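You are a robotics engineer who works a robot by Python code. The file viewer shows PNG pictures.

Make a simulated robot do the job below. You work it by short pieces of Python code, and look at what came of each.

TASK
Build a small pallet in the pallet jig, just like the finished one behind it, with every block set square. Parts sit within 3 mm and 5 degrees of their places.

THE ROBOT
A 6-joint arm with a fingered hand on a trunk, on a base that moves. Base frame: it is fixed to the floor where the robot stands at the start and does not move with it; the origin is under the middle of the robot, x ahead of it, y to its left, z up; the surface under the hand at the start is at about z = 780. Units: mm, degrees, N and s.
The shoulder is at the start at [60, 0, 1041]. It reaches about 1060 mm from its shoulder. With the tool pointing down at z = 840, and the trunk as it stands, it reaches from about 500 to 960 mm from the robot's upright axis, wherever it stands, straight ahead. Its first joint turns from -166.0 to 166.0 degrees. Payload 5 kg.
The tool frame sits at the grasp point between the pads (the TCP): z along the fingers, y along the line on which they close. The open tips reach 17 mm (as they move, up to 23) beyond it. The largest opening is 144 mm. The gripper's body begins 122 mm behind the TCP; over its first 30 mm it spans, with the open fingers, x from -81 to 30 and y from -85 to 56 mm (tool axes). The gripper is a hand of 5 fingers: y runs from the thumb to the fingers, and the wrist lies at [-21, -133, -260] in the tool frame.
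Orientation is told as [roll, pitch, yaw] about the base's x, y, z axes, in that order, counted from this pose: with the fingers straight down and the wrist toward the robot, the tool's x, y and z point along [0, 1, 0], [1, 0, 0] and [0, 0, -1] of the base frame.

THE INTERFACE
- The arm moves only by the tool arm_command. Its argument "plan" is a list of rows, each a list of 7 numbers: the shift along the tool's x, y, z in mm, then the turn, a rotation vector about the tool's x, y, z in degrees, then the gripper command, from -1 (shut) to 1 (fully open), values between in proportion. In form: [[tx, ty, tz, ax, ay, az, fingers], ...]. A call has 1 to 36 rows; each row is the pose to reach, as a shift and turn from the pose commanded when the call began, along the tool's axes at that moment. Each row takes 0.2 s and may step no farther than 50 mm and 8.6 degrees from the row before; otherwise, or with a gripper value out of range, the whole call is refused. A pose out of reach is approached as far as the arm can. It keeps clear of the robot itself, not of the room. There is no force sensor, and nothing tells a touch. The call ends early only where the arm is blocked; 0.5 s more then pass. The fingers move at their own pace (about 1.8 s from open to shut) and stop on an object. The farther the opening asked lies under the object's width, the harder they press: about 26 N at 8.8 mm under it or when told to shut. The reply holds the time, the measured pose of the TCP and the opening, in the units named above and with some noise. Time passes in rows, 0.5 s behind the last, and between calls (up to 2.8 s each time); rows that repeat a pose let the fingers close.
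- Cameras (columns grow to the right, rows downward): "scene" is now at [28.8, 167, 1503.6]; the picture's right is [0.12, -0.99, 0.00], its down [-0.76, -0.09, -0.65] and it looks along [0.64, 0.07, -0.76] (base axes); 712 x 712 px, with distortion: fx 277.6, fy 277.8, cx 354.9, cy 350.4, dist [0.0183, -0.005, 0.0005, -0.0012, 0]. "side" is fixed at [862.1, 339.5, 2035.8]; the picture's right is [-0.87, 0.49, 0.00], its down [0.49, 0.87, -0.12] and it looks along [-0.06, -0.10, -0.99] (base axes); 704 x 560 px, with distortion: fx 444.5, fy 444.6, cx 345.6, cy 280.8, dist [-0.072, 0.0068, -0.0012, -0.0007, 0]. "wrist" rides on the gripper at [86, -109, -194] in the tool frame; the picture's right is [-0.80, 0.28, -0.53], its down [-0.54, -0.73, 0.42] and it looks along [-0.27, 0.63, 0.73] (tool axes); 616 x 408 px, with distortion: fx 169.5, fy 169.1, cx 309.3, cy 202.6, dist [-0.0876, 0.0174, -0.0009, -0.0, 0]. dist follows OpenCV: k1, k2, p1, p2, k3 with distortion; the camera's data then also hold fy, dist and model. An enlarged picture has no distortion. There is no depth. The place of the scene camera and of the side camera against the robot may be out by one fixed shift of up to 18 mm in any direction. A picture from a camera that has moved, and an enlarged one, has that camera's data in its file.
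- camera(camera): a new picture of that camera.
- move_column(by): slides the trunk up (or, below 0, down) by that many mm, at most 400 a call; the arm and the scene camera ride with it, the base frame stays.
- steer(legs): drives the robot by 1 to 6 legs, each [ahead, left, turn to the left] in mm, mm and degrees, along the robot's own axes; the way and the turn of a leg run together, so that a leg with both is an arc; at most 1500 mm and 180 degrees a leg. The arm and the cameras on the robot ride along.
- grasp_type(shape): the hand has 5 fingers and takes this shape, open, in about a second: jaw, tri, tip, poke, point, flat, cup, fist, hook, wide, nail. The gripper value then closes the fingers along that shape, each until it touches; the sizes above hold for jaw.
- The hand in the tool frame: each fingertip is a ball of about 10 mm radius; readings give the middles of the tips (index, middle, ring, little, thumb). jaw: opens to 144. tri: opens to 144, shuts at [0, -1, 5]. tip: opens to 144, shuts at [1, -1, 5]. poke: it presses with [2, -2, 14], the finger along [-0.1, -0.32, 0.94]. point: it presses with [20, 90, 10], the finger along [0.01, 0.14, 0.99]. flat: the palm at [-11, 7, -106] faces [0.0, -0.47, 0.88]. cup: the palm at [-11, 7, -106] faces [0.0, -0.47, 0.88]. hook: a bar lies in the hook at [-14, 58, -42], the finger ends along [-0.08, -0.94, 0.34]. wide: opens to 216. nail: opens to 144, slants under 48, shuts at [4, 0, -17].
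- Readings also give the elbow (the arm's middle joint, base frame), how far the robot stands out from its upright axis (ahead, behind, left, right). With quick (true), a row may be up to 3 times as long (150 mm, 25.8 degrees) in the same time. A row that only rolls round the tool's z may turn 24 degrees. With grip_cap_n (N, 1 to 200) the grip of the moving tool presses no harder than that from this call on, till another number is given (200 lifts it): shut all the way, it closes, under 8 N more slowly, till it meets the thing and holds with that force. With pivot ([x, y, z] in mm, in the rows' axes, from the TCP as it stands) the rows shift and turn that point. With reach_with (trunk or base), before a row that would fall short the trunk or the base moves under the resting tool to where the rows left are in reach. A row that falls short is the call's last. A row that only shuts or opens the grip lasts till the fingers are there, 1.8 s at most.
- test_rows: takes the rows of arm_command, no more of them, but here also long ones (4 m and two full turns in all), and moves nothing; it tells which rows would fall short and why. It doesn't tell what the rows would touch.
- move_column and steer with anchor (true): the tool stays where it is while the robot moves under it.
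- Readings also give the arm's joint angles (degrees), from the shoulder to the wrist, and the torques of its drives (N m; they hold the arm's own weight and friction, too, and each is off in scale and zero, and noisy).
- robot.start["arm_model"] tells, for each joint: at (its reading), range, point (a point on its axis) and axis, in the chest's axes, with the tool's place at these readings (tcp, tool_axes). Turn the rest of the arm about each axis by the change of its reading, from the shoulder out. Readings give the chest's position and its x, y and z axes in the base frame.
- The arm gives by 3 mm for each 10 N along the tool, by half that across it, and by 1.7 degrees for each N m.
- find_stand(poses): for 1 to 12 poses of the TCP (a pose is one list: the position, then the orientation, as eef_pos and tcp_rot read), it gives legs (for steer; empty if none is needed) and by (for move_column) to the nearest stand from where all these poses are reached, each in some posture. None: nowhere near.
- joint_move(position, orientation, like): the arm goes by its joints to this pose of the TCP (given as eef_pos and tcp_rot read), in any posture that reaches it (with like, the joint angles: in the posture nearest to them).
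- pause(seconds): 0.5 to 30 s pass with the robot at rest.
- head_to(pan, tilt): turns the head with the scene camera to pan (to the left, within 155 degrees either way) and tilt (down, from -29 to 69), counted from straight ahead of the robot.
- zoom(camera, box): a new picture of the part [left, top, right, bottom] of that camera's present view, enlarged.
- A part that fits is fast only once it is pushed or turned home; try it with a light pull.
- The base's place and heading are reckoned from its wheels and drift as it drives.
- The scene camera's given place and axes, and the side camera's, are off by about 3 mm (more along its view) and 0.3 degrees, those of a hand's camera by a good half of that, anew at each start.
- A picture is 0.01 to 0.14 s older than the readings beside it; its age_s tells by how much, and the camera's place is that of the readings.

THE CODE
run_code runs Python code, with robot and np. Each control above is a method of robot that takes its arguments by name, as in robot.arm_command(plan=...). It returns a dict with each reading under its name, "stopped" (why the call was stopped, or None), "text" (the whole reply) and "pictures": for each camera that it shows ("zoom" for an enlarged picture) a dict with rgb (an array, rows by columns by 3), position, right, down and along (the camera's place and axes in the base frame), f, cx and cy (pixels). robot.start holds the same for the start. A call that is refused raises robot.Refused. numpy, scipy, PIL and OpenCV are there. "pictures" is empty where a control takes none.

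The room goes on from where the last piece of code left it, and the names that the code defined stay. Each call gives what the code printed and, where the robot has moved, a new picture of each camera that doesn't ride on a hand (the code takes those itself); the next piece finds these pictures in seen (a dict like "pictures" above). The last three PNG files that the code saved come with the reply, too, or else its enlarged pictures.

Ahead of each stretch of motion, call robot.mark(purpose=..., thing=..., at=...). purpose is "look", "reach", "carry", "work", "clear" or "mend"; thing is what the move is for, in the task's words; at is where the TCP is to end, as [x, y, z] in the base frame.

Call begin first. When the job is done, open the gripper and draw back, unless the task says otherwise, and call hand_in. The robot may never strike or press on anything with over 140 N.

Request:
begin()

```text
The code runs in /workdir/runs/start0.
time_s: 0.0
eef_pos: [529.0, 136.0, 1056.1]
tcp_rot: [0.0, 0.0, -0.1]
gripper_width: 143.8
shape: jaw
fingertips: [[9.3, 81.3, 5.1], [-15.9, 82.2, 6.2], [-39.2, 83.1, 0.0], [-61.1, 80.3, -25.5], [0.3, -83.6, 3.9]]
joint angles: [-18.7, -14.5, 0.0, 120.6, -29.6, 46.2, 16.8]
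joint torques: [-0.42, -15.03, 0.78, -18.05, -0.63, -1.88, 0.14]
elbow: [11.7, -16.8, 1390.5]
trunk travel left (down, up): [-450.0, 140.0]
robot x, y, heading: [-1.5, -1.7, 0.2]
stands out: [637.0, 319.0, 319.0, 319.0]
chest position: [0.7, 0.7, 1040.3]
chest axes: [[1.0, 0.0, -0.0004], [0.0, 1.0, -0.0007], [0.0004, 0.0007, 1.0]]
head pan, tilt: [6.6, 49.8]
at 0 s; pictures: scene, side
```

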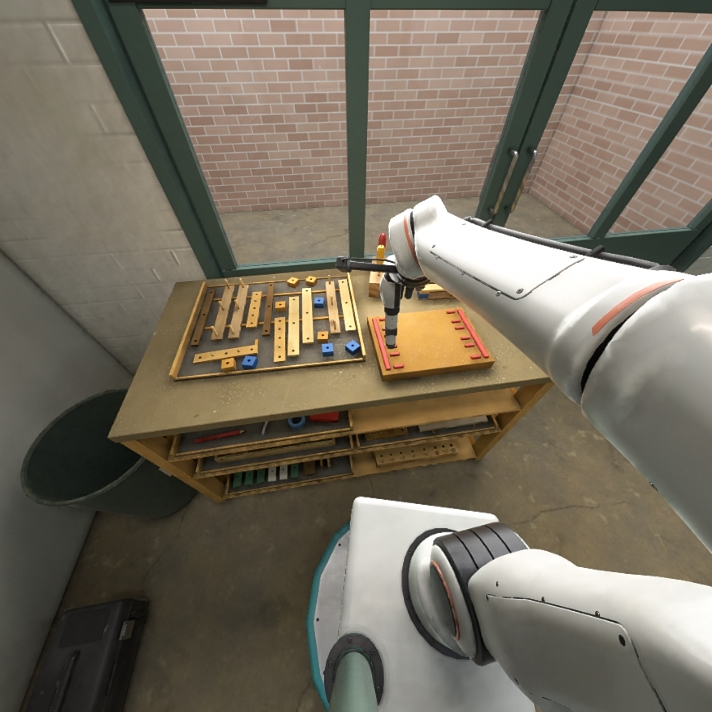

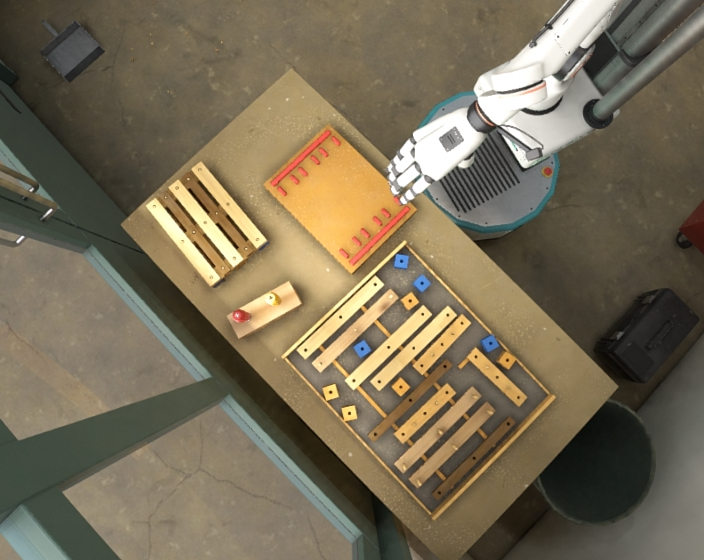

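```python
import numpy as np, cv2, json
from PIL import Image
print({k:v for k,v in robot.start.items() if k not in('pictures','text')})
print(robot.start['pictures'].keys())
for k,p in robot.start['pictures'].items():
    print(k,{a:b for a,b in p.items() if a!='rgb'})
def save(p,name):
    Image.fromarray(np.asarray(p['rgb']).astype('uint8')).save(name)
z1=robot.zoom(camera='side',box=[135,150,285,300])
z2=robot.zoom(camera='side',box=[255,115,425,285])
z3=robot.zoom(camera='side',box=[275,235,565,525])
for i,z in enumerate([z1,z2,z3]):
    p=z['pictures']['zoom']; print({a:b for a,b in p.items() if a!='rgb'}, p['rgb'].shape)
    save(p,f'z{i}.png')
```

```text
{'stopped': None, 'time_s': 0.0, 'eef_pos': [529.0, 136.0, 1056.1], 'tcp_rot': [0.0, 0.0, -0.1], 'gripper_width': 143.8, 'shape': 'jaw', 'fingertips': [[9.3, 81.3, 5.1], [-15.9, 82.2, 6.2], [-39.2, 83.1, 0.0], [-61.1, 80.3, -25.5], [0.3, -83.6, 3.9]], 'joint angles': [-18.7, -14.5, 0.0, 120.6, -29.6, 46.2, 16.8], 'joint torques': [-0.42, -15.03, 0.78, -18.05, -0.63, -1.88, 0.14], 'elbow': [11.7, -16.8, 1390.5], 'trunk travel left (down, up)': [-450.0, 140.0], 'robot x, y, heading': [-1.5, -1.7, 0.2], 'stands out': [637.0, 319.0, 319.0, 319.0], 'chest position': [0.7, 0.7, 1040.3], 'chest axes': [[1.0, 0.0, -0.0004], [0.0, 1.0, -0.0007], [0.0004, 0.0007, 1.0]], 'head pan, tilt': [6.6, 49.8], 'arm_model': {'at': [-18.75, -14.49, 0.0, 120.59, -29.62, 46.2, 16.82], 'range': [[-164.0, 164.0], [-84.0, 118.0], [0.0, 0.0], [2.0, 147.0], [-164.0, 164.0], [-164.0, 164.0], [-172.0, 172.0]], 'point': [[59.6, -0.6, -171.4], [59.6, -0.7, 0.3], [34.4, -9.3, 103.0], [11.5, -17.2, 352.5], [141.2, 26.9, 353.8], [395.1, 113.0, 276.5], [437.2, 113.1, 220.6]], 'axis': [[0.0004, 0.0007, -1.0], [-0.3214, 0.9469, 0.0005], [0.0, 0.0, 0.0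], [-0.3214, 0.9469, 0.0005], [0.9099, 0.309, -0.2769], [0.1009, 0.8295, -0.5494], [0.6021, 0.0009, -0.7984]], 'slides': [False, False, False, False, False, False, False], 'tcp': [528.5, 134.6, 16.4], 'tool_axes': [[-0.0003, 1.0, 0.001], [1.0, 0.0003, 0.0004], [0.0004, 0.001, -1.0]]}}
dict_keys(['scene', 'wrist', 'side'])
scene {'position': array([  28.8,  167. , 1503.6]), 'right': array([ 1.157e-01, -9.933e-01,  6.000e-04]), 'down': array([-0.759 , -0.0888, -0.645 ]), 'along': array([ 0.6407,  0.0742, -0.7642]), 'f': 277.6, 'cx': 354.9, 'cy': 350.4, 'fy': 277.8, 'dist': array([ 0.0183, -0.005 ,  0.0005, -0.0012,  0.    ]), 'model': 'radial', 'age_s': 0.033}
wrist {'position': array([ 421.8,  222.3, 1250.3]), 'right': array([ 0.2847, -0.7963,  0.5338]), 'down': array([-0.7251, -0.5431, -0.4233]), 'along': array([ 0.6269, -0.2666, -0.732 ]), 'f': 169.5, 'cx': 309.3, 'cy': 202.6, 'fy': 169.1, 'dist': array([-0.0876,  0.0174, -0.0009, -0.    ,  0.    ]), 'model': 'radial', 'age_s': 0.022}
side {'position': array([ 862.1,  339.5, 2035.8]), 'right': array([-0.8723,  0.489 ,  0.    ]), 'down': array([ 0.4857,  0.8664, -0.1158]), 'along': array([-0.0567, -0.1011, -0.9933]), 'f': 444.5, 'cx': 345.6, 'cy': 280.8, 'fy': 444.6, 'dist': array([-0.072 ,  0.0068, -0.0012, -0.0007,  0.    ]), 'model': 'radial', 'age_s': 0.03}
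{'position': array([ 862.1,  339.5, 2035.8]), 'right': array([-0.8723,  0.489 ,  0.    ]), 'down': array([ 0.4857,  0.8664, -0.1158]), 'along': array([-0.0567, -0.1011, -0.9933]), 'f': 1635.8, 'cx': 859.3, 'cy': 490.7, 'age_s': 0.03} (563, 704, 3)
{'position': array([ 862.1,  339.5, 2035.8]), 'right': array([-0.8723,  0.489 ,  0.    ]), 'down': array([ 0.4857,  0.8664, -0.1158]), 'along': array([-0.0567, -0.1011, -0.9933]), 'f': 1457.1, 'cx': 370.4, 'cy': 549.3, 'age_s': 0.03} (563, 704, 3)
{'position': array([ 862.1,  339.5, 2035.8]), 'right': array([-0.8723,  0.489 ,  0.    ]), 'down': array([ 0.4857,  0.8664, -0.1158]), 'along': array([-0.0567, -0.1011, -0.9933]), 'f': 829.3, 'cx': 205.4, 'cy': 86.8, 'age_s': 0.03} (563, 704, 3)
at 0 s; pictures: z0.png, z1.png, z2.png
```

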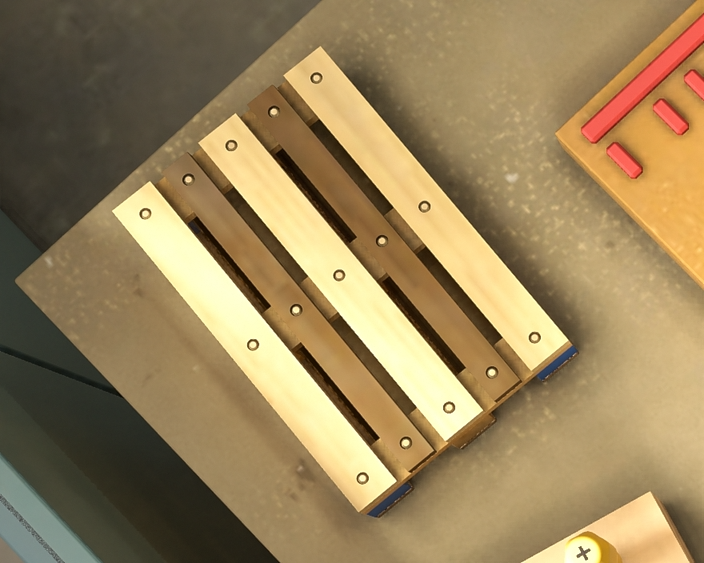

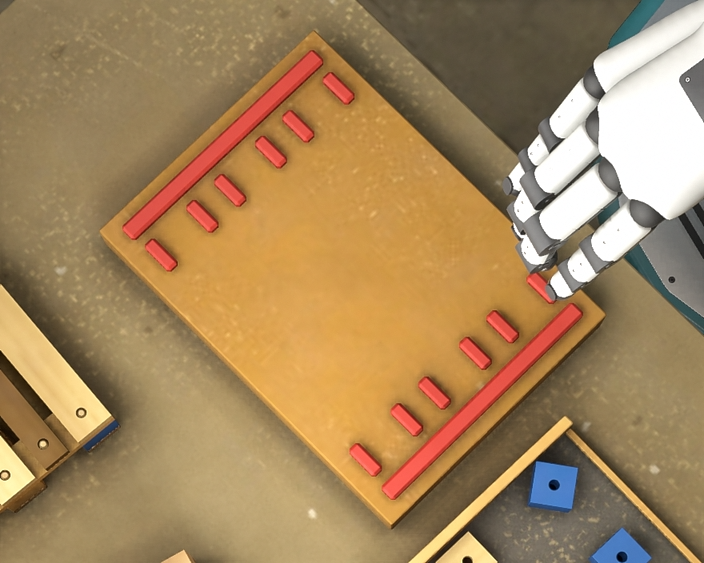

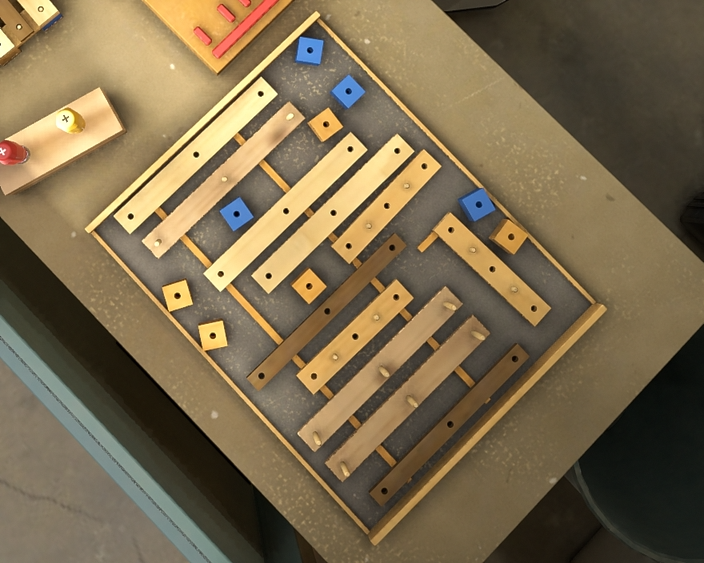

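```python
z1=robot.zoom(camera='scene',box=[165,265,375,395])
z2=robot.zoom(camera='scene',box=[360,225,510,385])
w=robot.camera(camera='wrist')
save(z1['pictures']['zoom'],'z0.png');save(z2['pictures']['zoom'],'z1.png');save(w['pictures']['wrist'],'z2.png')
print(w['text'])
```

```text
taken
at 0 s; pictures: z0.png, z1.png, z2.png
```

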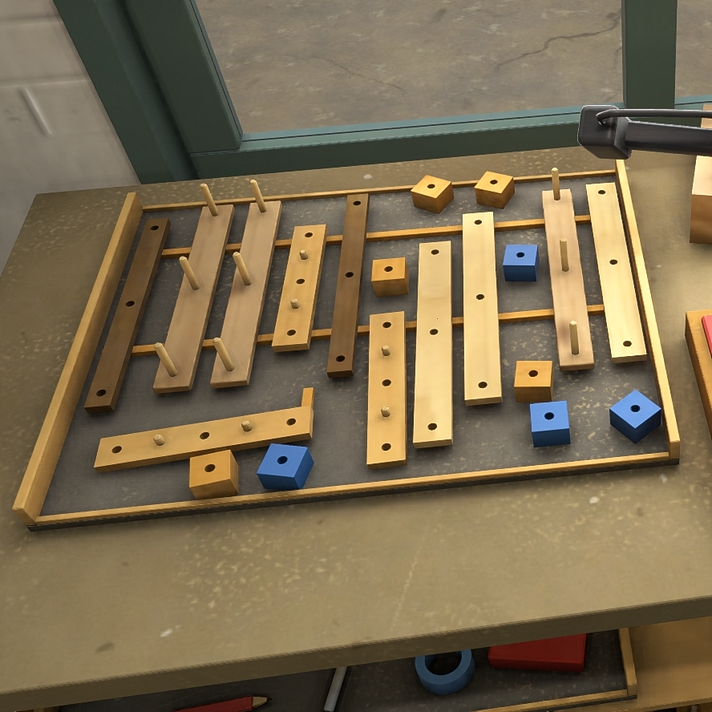

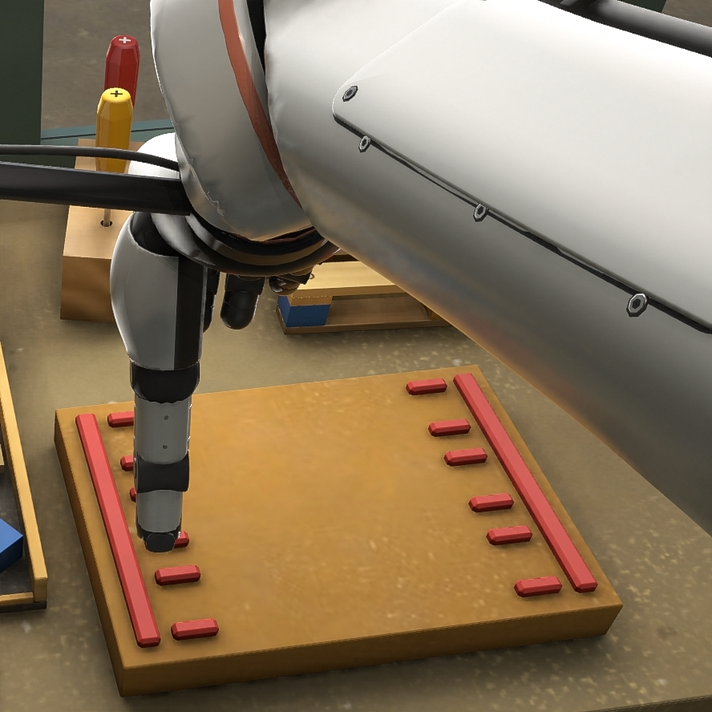

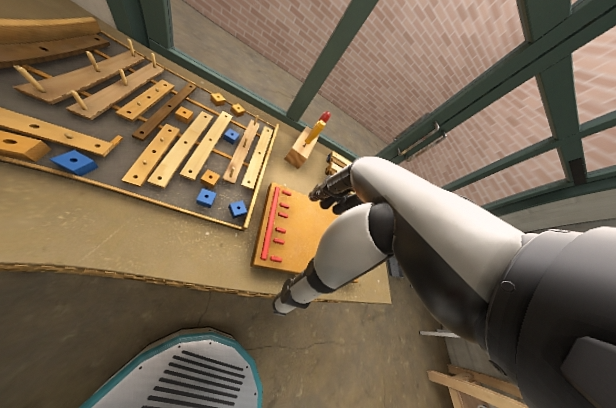

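```python
lib = r'''
import numpy as np, cv2
from PIL import Image, ImageDraw
from scipy.spatial.transform import Rotation as Rot
def save(p,name):
    a=p['rgb'] if isinstance(p,dict) else p
    Image.fromarray(np.asarray(a).astype('uint8')).save(name)
def camR(p):
    R=np.array([p['right'],p['down'],p['along']],float)
    U,S,Vt=np.linalg.svd(R); return U@Vt
def proj(p,X):
    X=np.asarray(X,float); q=(X-p['position'])@camR(p).T
    x=q[...,0]/q[...,2]; y=q[...,1]/q[...,2]
    if 'dist' in p:
        k1,k2,p1,p2,k3=p['dist']; r2=x*x+y*y; k=1+k1*r2+k2*r2*r2+k3*r2**3
        x,y=x*k+2*p1*x*y+p2*(r2+2*x*x), y*k+p1*(r2+2*y*y)+2*p2*x*y
    return np.stack([p['cx']+p['f']*x,p['cy']+p.get('fy',p['f'])*y],-1)
def ray(p,uv):
    uv=np.asarray(uv,float)
    x=(uv[...,0]-p['cx'])/p['f']; y=(uv[...,1]-p['cy'])/p.get('fy',p['f'])
    if 'dist' in p:
        k1,k2,p1,p2,k3=p['dist']; x0,y0=x,y
        for i in range(60):
            r2=x*x+y*y; k=1+k1*r2+k2*r2*r2+k3*r2**3
            x,y=(x0-(2*p1*x*y+p2*(r2+2*x*x)))/k,(y0-(p1*(r2+2*y*y)+2*p2*x*y))/k
    d=np.stack([x,y,np.ones_like(x)],-1)@camR(p)
    return d/np.linalg.norm(d,axis=-1,keepdims=True)
def onz(p,uv,z):
    d=ray(p,uv); t=(z-p['position'][2])/d[...,2]
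    return p['position']+d*t[...,None]
def tri(obs):
    A=np.zeros((3,3));b=np.zeros(3)
    for p,uv in obs:
        d=ray(p,uv);M=np.eye(3)-np.outer(d,d);A+=M;b+=M@p['position']
    X=np.linalg.solve(A,b)
    return X,[float(np.linalg.norm(np.cross(X-p['position'],ray(p,uv)))) for p,uv in obs]
def ortho(pics,x0,x1,y0,y1,z,s):
    # image: up = +x, left = +y ; pixel (c,r) -> x=x1-r/s, y=y1-c/s
    W=int((y1-y0)*s);H=int((x1-x0)*s)
    c,r=np.meshgrid(np.arange(W),np.arange(H))
    X=np.stack([x1-r/s,y1-c/s,np.full(c.shape,float(z))],-1)
    out=np.zeros((H,W,3),np.float32);best=np.zeros((H,W),np.float32)
    for p in pics:
        uv=proj(p,X).astype(np.float32);h,w=p['rgb'].shape[:2]
        m=np.minimum(np.minimum(uv[...,0],w-1-uv[...,0]),np.minimum(uv[...,1],h-1-uv[...,1]))
        m[((X-p['position'])@np.asarray(p['along']))<=0]=-1
        im=cv2.remap(np.asarray(p['rgb']).astype(np.uint8),uv[...,0],uv[...,1],cv2.INTER_CUBIC)
        k=m>best; out[k]=im[k]; best[k]=m[k]
    return out.astype(np.uint8)
def grid(im,x0,x1,y0,y1,s,step=50,lines=False):
    I=Image.fromarray(im);d=ImageDraw.Draw(I)
    for x in np.arange(np.ceil(x0/step)*step,x1,step):
        r=(x1-x)*s; d.line([(0,r),(im.shape[1] if lines else 8,r)],fill=(0,255,255)); d.text((10,r-5),str(int(x)),fill=(0,255,255))
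    for y in np.arange(np.ceil(y0/step)*step,y1,step):
        c=(y1-y)*s; d.line([(c,0),(c,im.shape[0] if lines else 8)],fill=(0,255,255)); d.text((c-8,10),str(int(y)),fill=(0,255,255))
    return np.array(I)
'''
open('lib.py','w').write(lib); exec(lib)
def tiles(cam,box,w,h,ov=0.15):
    l,t,r,b=box; out=[]
    nx=max(1,int(np.ceil((r-l-w*ov)/(w*(1-ov))))); ny=max(1,int(np.ceil((b-t-h*ov)/(h*(1-ov)))))
    for x in (np.linspace(l,r-w,nx) if nx>1 else [(l+r-w)/2]):
        for y in (np.linspace(t,b-h,ny) if ny>1 else [(t+b-h)/2]):
            out.append(robot.zoom(camera=cam,box=[float(x),float(y),float(x+w),float(y+h)])['pictures']['zoom'])
    return out
import time;t=time.time()
side0=tiles('side',[130,115,570,530],117,93)
print(len(side0),time.time()-t,side0[0]['f'],side0[0]['rgb'].shape)
scene0=tiles('scene',[165,225,510,395],118,118)
print(len(scene0),time.time()-t,scene0[0]['f'])
im=ortho(side0,480,1120,-250,950,800,1.2)
save(grid(im,480,1120,-250,950,1.2),'m0.png')
```

```text
30 28.191235542297363 2562.7 (563, 704, 3)
8 38.33948731422424 1684.3
at 0 s; pictures: m0.png
```

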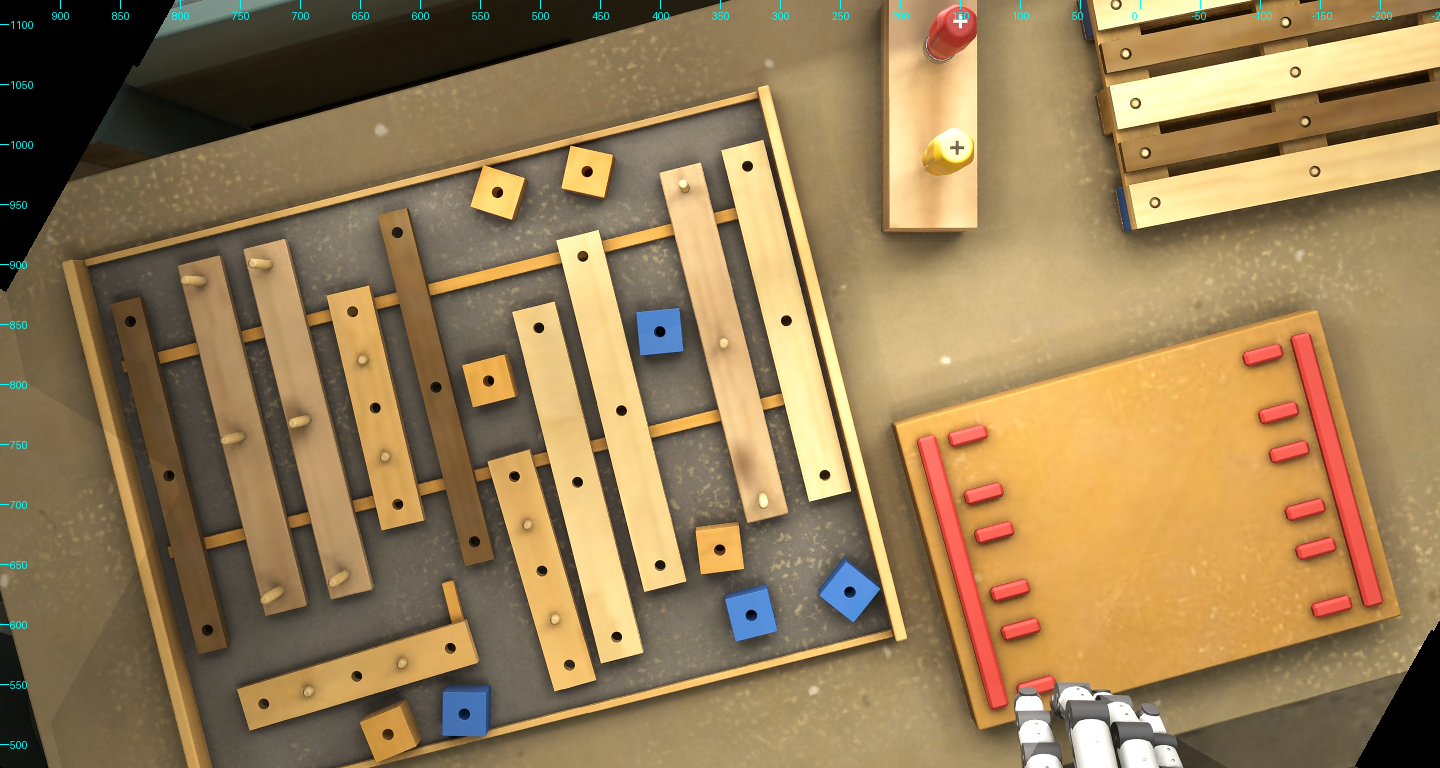

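```python
wr0=tiles('wrist',[0,20,360,290],102,68)
print(len(wr0),wr0[0]['f'],wr0[0]['rgb'].shape)
a=robot.zoom(camera='scene',box=[165,315,275,395])['pictures']['zoom']
b=robot.zoom(camera='scene',box=[265,265,375,375])['pictures']['zoom']
c=robot.zoom(camera='scene',box=[180,265,290,375])['pictures']['zoom']
save(a,'z0.png');save(b,'z1.png');save(c,'z2.png')
```

```text
20 856.0 (411, 616, 3)
at 0 s; pictures: z0.png, z1.png, z2.png
```

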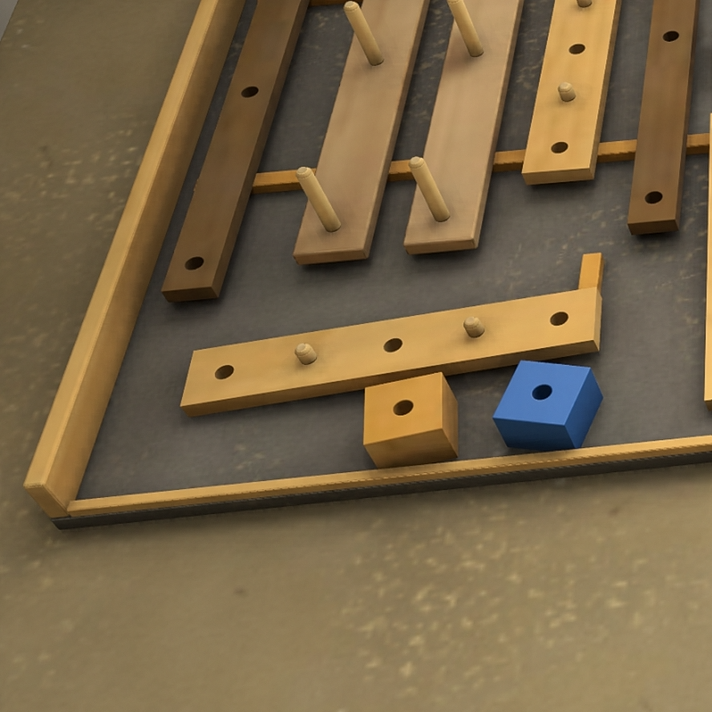

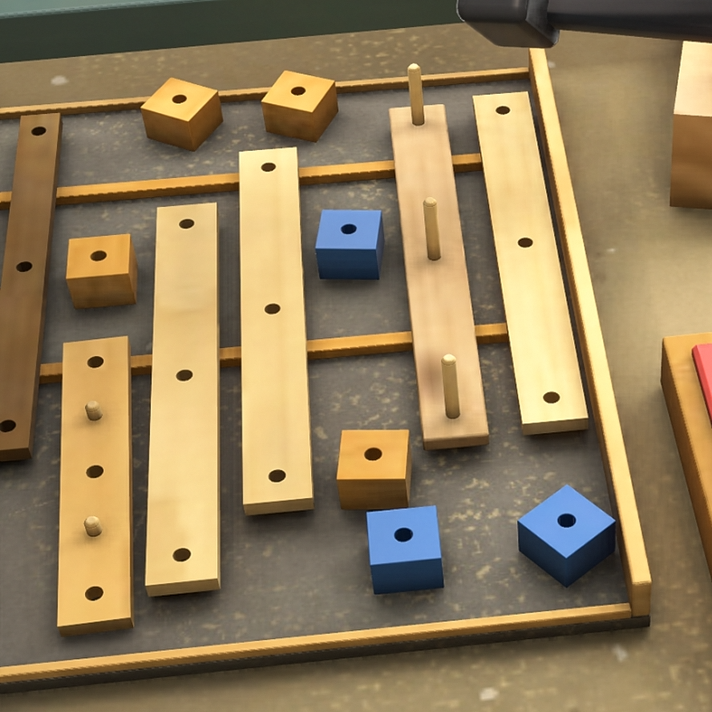

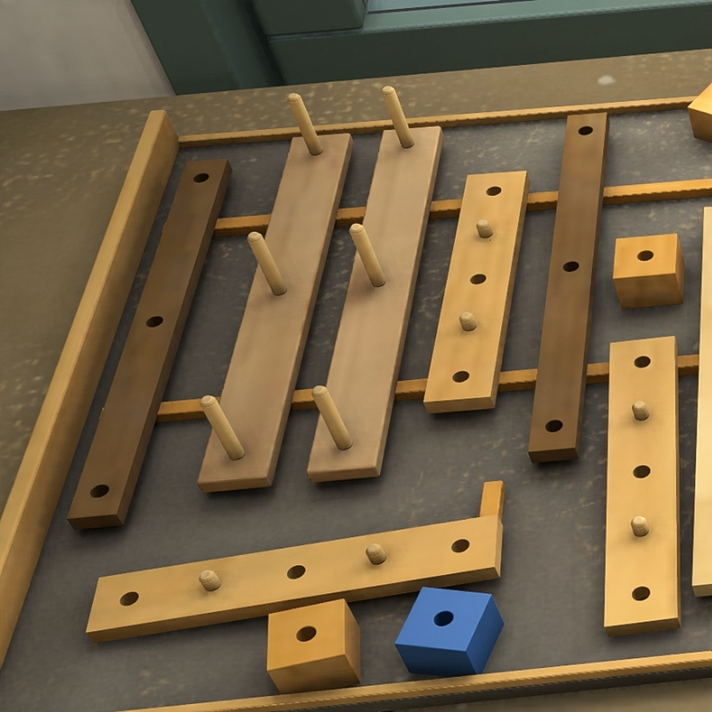

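```python
def m2xy(c,r): return np.array([1120-r/1.2, 950-c/1.2])
holes0={
'D1':[(130,321),(169,476),(207,630)],
'C1':[(352,311),(375,408),(398,504)],
'D2':[(397,232),(436,387),(474,541)],
'C2':[(514,476),(542,571),(569,665)],
'L1':[(539,328),(577,482),(616,637)],
'L2':[(582,256),(621,410),(660,565)],
'L3':[(747,166),(786,321),(825,475)],
'C3':[(263,704),(357,676),(450,648)],
'N1':[(497,192)],'N2':[(587,171)],'N3':[(488,381)],'N4':[(719,549)],'N5':[(388,734)],
'K1':[(659,331)],'K2':[(751,615)],'K3':[(849,592)],'K4':[(464,714)]}
im=ortho(scene0,480,1120,-250,950,800,1.2)
save(grid(im,480,1120,-250,950,1.2),'m0.png')
im=ortho(wr0,480,1120,-250,950,800,1.2)
save(grid(im,480,1120,-250,950,1.2),'m1.png')
```

```text
at 0 s; pictures: m0.png, m1.png
```

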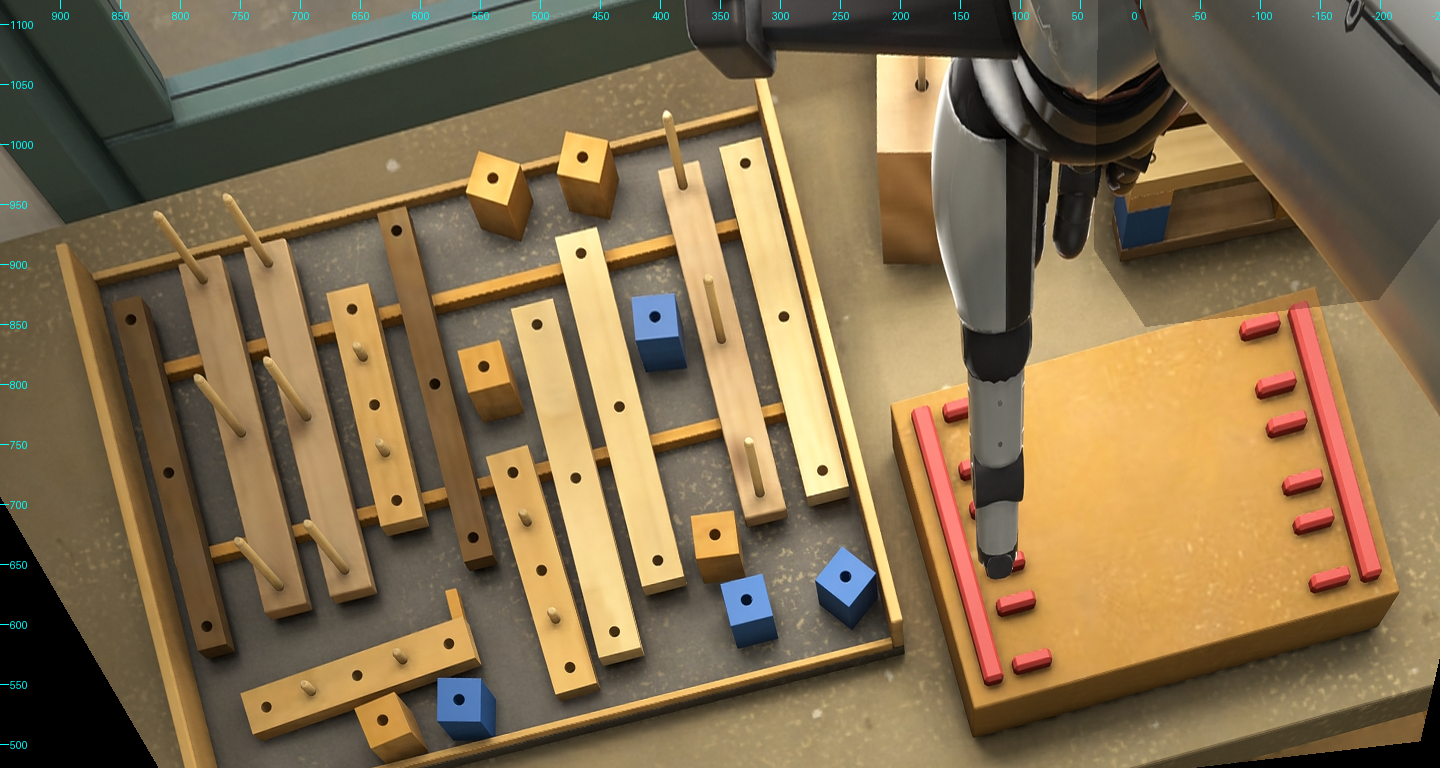

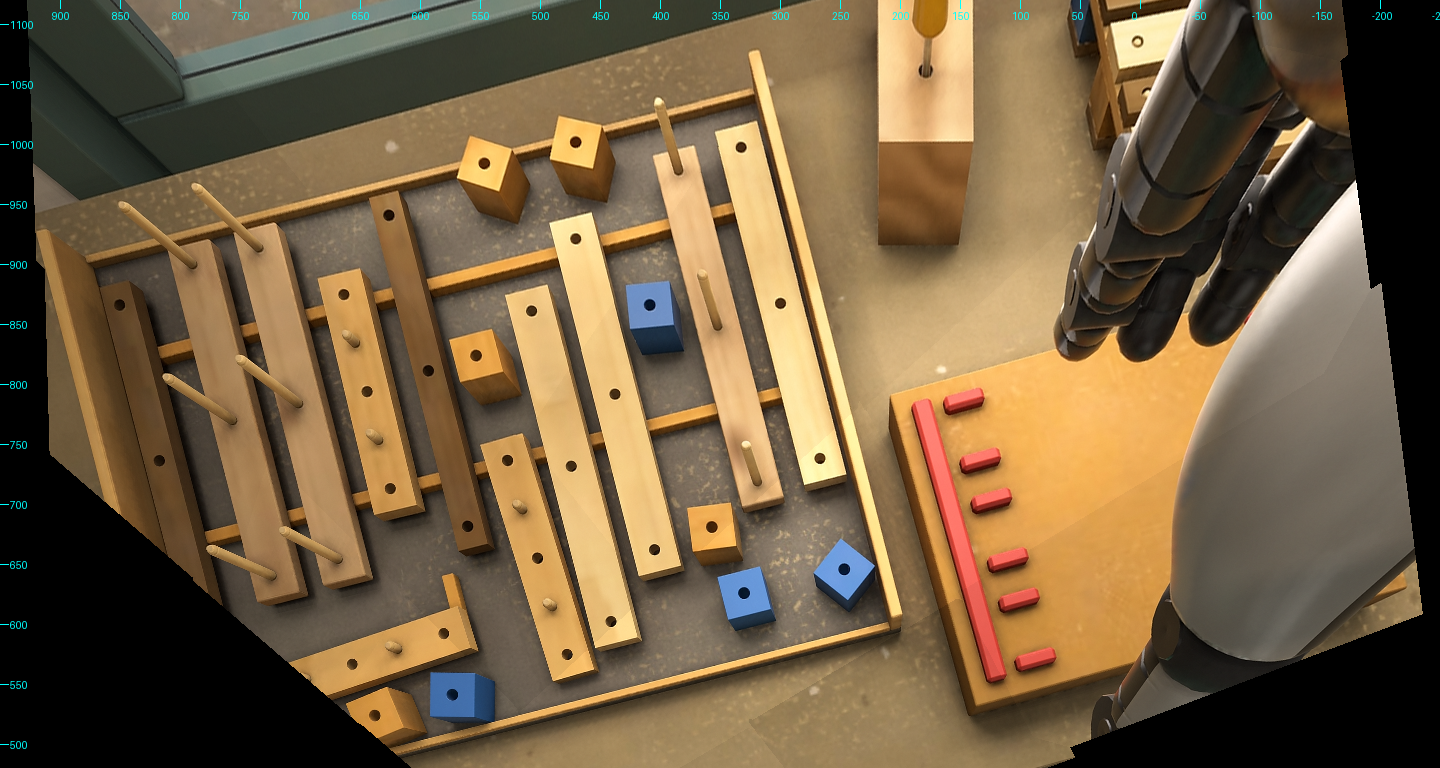

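```python
lib2=r'''
from scipy.optimize import least_squares
from scipy import ndimage as ndi
def bestpic(pics,X):
    b=None;bm=-1e9
    for p in pics:
        uv=proj(p,X);h,w=p['rgb'].shape[:2]
        m=min(uv[0],w-1-uv[0],uv[1],h-1-uv[1])
        if m>bm: bm=m;b=p
    return b,bm
def findhole(pics,xy,z,R=14,s=5,rad=4.5):
    p,m=bestpic(pics,np.array([xy[0],xy[1],z]))
    if m<5: return None
    im=ortho([p],xy[0]-R,xy[0]+R,xy[1]-R,xy[1]+R,z,s).astype(float)
    g=im.max(2)
    # matched filter: dark disc in a ring
    n=int(rad*1.6*s); yy,xx=np.mgrid[-n:n+1,-n:n+1]; rr=np.hypot(xx,yy)/s
    k=np.where(rr<rad*0.9,-1/(rr<rad*0.9).sum(),0)+np.where((rr>rad*1.15)&(rr<rad*1.55),1/((rr>rad*1.15)&(rr<rad*1.55)).sum(),0)
    lg=np.log(g+10)
    sc=cv2.filter2D(lg,-1,k,borderType=cv2.BORDER_REPLICATE); sc[:n]=-9;sc[-n:]=-9;sc[:,:n]=-9;sc[:,-n:]=-9
    r0,c0=np.unravel_index(sc.argmax(),sc.shape); c=np.array([c0,r0],float)
    gs=ndi.gaussian_filter(g,1.0)
    for it in range(3):
        pts=[]
        for a in np.linspace(0,2*np.pi,48,endpoint=False):
            t=np.arange(rad*0.55*s,rad*1.5*s,0.25); d=np.array([np.cos(a),np.sin(a)])
            P=c+t[:,None]*d; v=ndi.map_coordinates(gs,[P[:,1],P[:,0]],order=1,mode='nearest'); dv=np.gradient(v)
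            i=dv.argmax(); w=np.clip(dv-dv[i]*0.5,0,None)*(np.abs(t-t[i])<s*0.8); 
            if w.sum()>0: pts.append(c+(t*w).sum()/w.sum()*d)
        pts=np.array(pts)
        f=least_squares(lambda q:np.hypot(*(pts-q[:2]).T)-q[2],[c[0],c[1],rad*s],loss='soft_l1',f_scale=0.7)
        c=f.x[:2]
    X=np.array([xy[0]+R-c[1]/s,xy[1]+R-c[0]/s,z])
    return dict(X=X,r=f.x[2]/s,rms=float(np.std(f.fun))/s,p=p,uv=proj(p,X),score=float(sc.max()))
'''
open('lib2.py','w').write(lib2); exec(lib2)
sceneH={'D1':[(131,319),(168,473),(206,626)],'C1':[(351,309),(374,405),(396,500)],'D2':[(396,230),(434,384),(473,537)],'C2':[(513,472),(541,570),(570,667)],
'L1':[(537,324),(575,478),(614,631)],'L2':[(581,253),(619,407),(657,560)],'L3':[(745,163),(783,317),(822,470)],'C3':[(266,707),(357,675),(449,644)],
'N1':[(492,178)],'N2':[(582,157)],'N3':[(483,366)],'N4':[(714,534)],'N5':[(382,720)],'K1':[(654,317)],'K2':[(746,600)],'K3':[(845,577)],'K4':[(459,699)]}
wrH={'D1':[(119,305),(159,461),None],'C1':[(343,294),(367,391),(390,488)],'D2':[(388,215),(428,370),(467,526)],'C2':[(507,460),(537,558),(567,654)],
'L1':[(531,311),(571,466),(611,621)],'L2':[(575,239),(614,394),(654,549)],'L3':[(741,147),(780,303),(820,458)],'C3':[None,(352,664),(444,633)],
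'N1':[(484,163)],'N2':[(575,142)],'N3':[(476,355)],'N4':[(711,527)],'N5':[(374,715)],'K1':[(650,305)],'K2':[(744,593)],'K3':[(844,569)],'K4':[(452,694)]}
OBS={}
for k in holes0:
    for i in range(len(holes0[k])):
        o={}
        for nm,pics,H in(('side',side0,holes0),('scene',scene0,sceneH),('wrist',wr0,wrH)):
            if H[k][i] is None: continue
            h=findhole(pics,m2xy(*H[k][i]),800)
            if h: o[nm]=h
        OBS[(k,i)]=o
        X,e=tri([(o[n]['p'],o[n]['uv']) for n in('side','scene')])
        print(k,i,X.round(1),np.round(e,1),[(n,round(h['r'],2),round(h['rms'],2)) for n,h in o.items()])
```

```text
D1 0 [852.7 840.9 801.1] [0.5 0.5] [('side', np.float64(4.65), 0.03), ('scene', np.float64(4.52), 0.09), ('wrist', np.float64(4.67), 0.06)]
D1 1 [724.3 808.4 802.1] [0.4 0.4] [('side', np.float64(4.64), 0.04), ('scene', np.float64(4.57), 0.06), ('wrist', np.float64(4.69), 0.05)]
D1 2 [596.1 776.2 802.8] [0.5 0.5] [('side', np.float64(4.66), 0.03), ('scene', np.float64(4.58), 0.04)]
C1 0 [860.7 656.  801.7] [0.1 0.1] [('side', np.float64(4.54), 0.03), ('scene', np.float64(4.44), 0.06), ('wrist', np.float64(4.58), 0.05)]
C1 1 [780.6 637.  802.3] [0.2 0.2] [('side', np.float64(4.53), 0.03), ('scene', np.float64(4.51), 0.07), ('wrist', np.float64(4.61), 0.04)]
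C1 2 [700.6 618.1 802.9] [0.2 0.2] [('side', np.float64(4.56), 0.03), ('scene', np.float64(4.52), 0.05), ('wrist', np.float64(4.61), 0.04)]
D2 0 [926.5 619.  801.4] [0. 0.] [('side', np.float64(4.65), 0.04), ('scene', np.float64(4.53), 0.06), ('wrist', np.float64(4.69), 0.06)]
D2 1 [797.8 586.7 802.4] [0. 0.] [('side', np.float64(4.63), 0.05), ('scene', np.float64(4.58), 0.04), ('wrist', np.float64(4.69), 0.04)]
D2 2 [669.4 554.4 803.3] [0.1 0.1] [('side', np.float64(4.67), 0.03), ('scene', np.float64(4.56), 0.05), ('wrist', np.float64(4.69), 0.04)]
C2 0 [723.6 521.4 803.1] [0. 0.] [('side', np.float64(4.52), 0.03), ('scene', np.float64(4.58), 0.09), ('wrist', np.float64(4.67), 0.08)]
C2 1 [644.6 498.8 800.6] [0. 0.] [('side', np.float64(4.52), 0.04), ('scene', np.float64(4.54), 0.07), ('wrist', np.float64(4.64), 0.09)]
C2 2 [565.7 476.3 798. ] [0.1 0.1] [('side', np.float64(4.51), 0.03), ('scene', np.float64(4.56), 0.07), ('wrist', np.float64(4.58), 0.05)]
L1 0 [847.1 501.4 802.4] [0.3 0.3] [('side', np.float64(4.52), 0.06), ('scene', np.float64(4.48), 0.05), ('wrist', np.float64(4.57), 0.06)]
L1 1 [718.8 469.  803.3] [0.2 0.2] [('side', np.float64(4.54), 0.07), ('scene', np.float64(4.49), 0.04), ('wrist', np.float64(4.59), 0.03)]
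L1 2 [590.4 436.4 804.6] [0.2 0.2] [('side', np.float64(4.54), 0.04), ('scene', np.float64(4.52), 0.03), ('wrist', np.float64(4.6), 0.03)]
L2 0 [906.7 464.9 802.2] [0.4 0.4] [('side', np.float64(4.5), 0.04), ('scene', np.float64(4.42), 0.08), ('wrist', np.float64(4.52), 0.04)]
L2 1 [778.3 432.7 803.1] [0.4 0.4] [('side', np.float64(4.47), 0.1), ('scene', np.float64(4.48), 0.05), ('wrist', np.float64(4.59), 0.05)]
L2 2 [649.7 400.5 804.3] [0.4 0.4] [('side', np.float64(4.53), 0.05), ('scene', np.float64(4.5), 0.04), ('wrist', np.float64(4.62), 0.03)]
L3 0 [981.6 328.1 802.1] [0.7 0.7] [('side', np.float64(4.5), 0.03), ('scene', np.float64(4.39), 0.08), ('wrist', np.float64(4.5), 0.06)]
L3 1 [853.  295.9 803.1] [0.7 0.7] [('side', np.float64(4.49), 0.03), ('scene', np.float64(4.45), 0.06), ('wrist', np.float64(4.55), 0.05)]
L3 2 [724.7 263.8 803.9] [0.7 0.7] [('side', np.float64(4.44), 0.2), ('scene', np.float64(4.47), 0.05), ('wrist', np.float64(4.56), 0.03)]
C3 0 [533.2 731.2 797.1] [0.4 0.4] [('side', np.float64(4.5), 0.04), ('scene', np.float64(4.42), 0.09)]
C3 1 [557.  652.7 800.5] [0.3 0.3] [('side', np.float64(4.5), 0.04), ('scene', np.float64(4.43), 0.08), ('wrist', np.float64(4.52), 0.07)]
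C3 2 [581.  574.3 803.7] [0.1 0.1] [('side', np.float64(4.51), 0.03), ('scene', np.float64(4.51), 0.08), ('wrist', np.float64(4.56), 0.06)]
N1 0 [959.3 534.5 809.4] [0.2 0.2] [('side', np.float64(4.67), 0.03), ('scene', np.float64(4.6), 0.07), ('wrist', np.float64(4.76), 0.06)]
N2 0 [976.4 460.6 809.5] [0.4 0.4] [('side', np.float64(4.66), 0.03), ('scene', np.float64(4.63), 0.05), ('wrist', np.float64(4.74), 0.06)]
N3 0 [803.4 541.6 810.4] [0. 0.] [('side', np.float64(4.7), 0.03), ('scene', np.float64(4.68), 0.05), ('wrist', np.float64(4.82), 0.04)]
N4 0 [663.8 350.9 812.2] [0.5 0.5] [('side', np.float64(4.69), 0.04), ('scene', np.float64(4.71), 0.05), ('wrist', np.float64(4.85), 0.04)]
N5 0 [511.9 624.  812. ] [0.3 0.3] [('side', np.float64(4.72), 0.05), ('scene', np.float64(4.71), 0.03), ('wrist', np.float64(4.81), 0.05)]
K1 0 [844.  400.5 810.7] [0.4 0.4] [('side', np.float64(4.68), 0.06), ('scene', np.float64(4.67), 0.07), ('wrist', np.float64(4.84), 0.06)]
K2 0 [610.  324.9 812.6] [0.5 0.5] [('side', np.float64(4.71), 0.03), ('scene', np.float64(4.76), 0.07), ('wrist', np.float64(4.89), 0.03)]
K3 0 [629.2 243.7 812.6] [0.6 0.6] [('side', np.float64(4.71), 0.04), ('scene', np.float64(4.77), 0.04), ('wrist', np.float64(4.9), 0.03)]
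K4 0 [528.6 561.2 812.1] [0.2 0.2] [('side', np.float64(4.75), 0.03), ('scene', np.float64(4.73), 0.02), ('wrist', np.float64(4.85), 0.03)]
at 0 s; pictures: none, as the robot has not moved
```

```python
def corr(p,c):
    # c: [dx,dy,dz, rx,ry,rz(deg)] in the base frame
    R=Rot.from_rotvec(np.radians(c[3:6])).as_matrix()
    q=dict(p); q['position']=np.asarray(p['position'])+c[:3]
    for k in('right','down','along'): q[k]=R@np.asarray(p[k])
    return q
keys=list(OBS.keys())
X0=np.array([tri([(OBS[k][n]['p'],OBS[k][n]['uv']) for n in('side','scene')])[0] for k in keys])
lvl=[i for i,k in enumerate(keys) if k[0] in('D1','C1','D2','L1','L2','L3')]
blk=[i for i,k in enumerate(keys) if k[0][0] in 'NK']
def res(v):
    sh=v[:3];cs={'side':v[3:9].copy(),'scene':v[9:15].copy(),'wrist':v[15:21].copy()}
    r=[sh/10,cs['side'][:3]/2.5,cs['side'][3:]/0.2,cs['scene'][:3]/2.5,cs['scene'][3:]/0.2,cs['wrist'][:3]/1.5,cs['wrist'][3:]/0.2]
    cs['side'][:3]+=sh;cs['scene'][:3]+=sh
    zl,zb=v[21:23];X=v[23:].reshape(-1,3)
    for k,x in zip(keys,X):
        for n,h in OBS[k].items():
            r.append((proj(corr(h['p'],cs[n]),x)-h['uv'])/0.3)
    r.append((X[lvl,2]-zl)/0.1);r.append((X[blk,2]-zb)/0.1)
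    return np.concatenate(r)
v0=np.concatenate([np.zeros(21),[802,811],X0.ravel()])
f=least_squares(res,v0,loss='soft_l1')
v=f.x;print(v[:3].round(2),v[3:9].round(2),v[9:15].round(2),v[15:21].round(2),v[21:23],np.std(f.fun))
cov=np.linalg.inv(f.jac.T@f.jac);print(np.sqrt(np.diag(cov))[:26].round(2))
XH={k:x for k,x in zip(keys,v[23:].reshape(-1,3))}
for k,x in XH.items():print(k,x.round(1))
CS={'side':v[3:9].copy(),'scene':v[9:15].copy(),'wrist':v[15:21].copy()};CS['side'][:3]+=v[:3];CS['scene'][:3]+=v[:3]
for n in ['D1','D2','L1','L2','L3','C1','C2','C3']:
    d=XH[(n,0)]-XH[(n,2)];print(n,np.linalg.norm(d)/2,np.degrees(np.arctan2(d[1],d[0])),np.degrees(np.arcsin(d[2]/np.linalg.norm(d))))
```

```text
[ 7.9  -1.13 -2.12] [ 1.15  0.23 -1.67  0.14  0.01  0.06] [-0.68 -0.3   1.46  0.15 -0.17  0.04] [-0.14  0.03  0.05 -0.07  0.03 -0.12] [805.17991055 812.99870535] 0.2927590792663155
[2.57 2.4  3.37 2.68 2.04 2.61 0.08 0.09 0.11 2.48 2.04 2.45 0.03 0.03
 0.12 1.5  1.48 1.49 0.03 0.03 0.12 2.44 2.41 2.73 3.29 2.44]
('D1', 0) [861.  840.7 805.2]
('D1', 1) [733.1 808.7 805.2]
('D1', 2) [605.4 776.6 805.2]
('C1', 0) [869.3 656.5 805.2]
('C1', 1) [789.6 637.7 805.2]
('C1', 2) [709.9 618.9 805.2]
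('D2', 0) [934.7 619.6 805.2]
('D2', 1) [806.8 587.5 805.2]
('D2', 2) [678.9 555.4 805.2]
('C2', 0) [733.  522.4 805.2]
('C2', 1) [654.2 500.  802. ]
('C2', 2) [575.5 477.5 798.8]
('L1', 0) [856.  502.4 805.2]
('L1', 1) [728.2 470.2 805.2]
('L1', 2) [600.3 437.7 805.2]
('L2', 0) [915.3 466.  805.2]
('L2', 1) [787.5 434.  805.2]
('L2', 2) [659.4 401.8 805.2]
('L3', 0) [990.  329.7 805.2]
('L3', 1) [862.1 297.5 805.2]
('L3', 2) [734.3 265.4 805.2]
('C3', 0) [542.7 732.  798.7]
('C3', 1) [566.6 653.6 802. ]
('C3', 2) [590.6 575.4 805.1]
('N1', 0) [967.5 535.4 813. ]
('N2', 0) [984.7 461.6 813. ]
('N3', 0) [812.4 542.6 813. ]
('N4', 0) [673.6 352.3 813. ]
('N5', 0) [521.5 625.  813. ]
('K1', 0) [853.  401.9 813. ]
('K2', 0) [620.  326.3 813. ]
('K3', 0) [639.1 245.2 813. ]
('K4', 0) [538.3 562.3 813. ]
D1 131.77223836498396 14.07980616877364 0.0043335503977161936
D2 131.8924949702821 14.080171262669452 -0.0013739816442795766
L1 131.9019136526268 14.216538407580565 -0.008430193488708227
L2 131.9124625102208 14.08926518167897 -0.003136268364037268
L3 131.83465987699194 14.118218043985802 0.010092600817612376
C1 81.89324552972784 13.2722020234144 0.004325766038786935
C2 81.9372230971494 15.935543703827536 2.2214710065013628
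C3 81.94491612133221 107.0295143762879 -2.2109593008972164
at 0 s; pictures: none, as the robot has not moved
```

```python
sideC=[corr(p,CS['side']) for p in side0];sceneC=[corr(p,CS['scene']) for p in scene0];wrC=[corr(p,CS['wrist']) for p in wr0]
def show(pics,x0,x1,y0,y1,z,s,name,step=20,lines=False):
    im=grid(ortho(pics,x0,x1,y0,y1,z,s),x0,x1,y0,y1,s,step,lines); save(im,name); return im
show(sideC,500,900,-240,230,822,2.4,'m0.png');show(sceneC,500,900,-240,230,822,2.4,'m1.png');show(wrC,500,900,-240,230,822,2.4,'m2.png');
```

```text
at 0 s; pictures: m0.png, m1.png, m2.png
```

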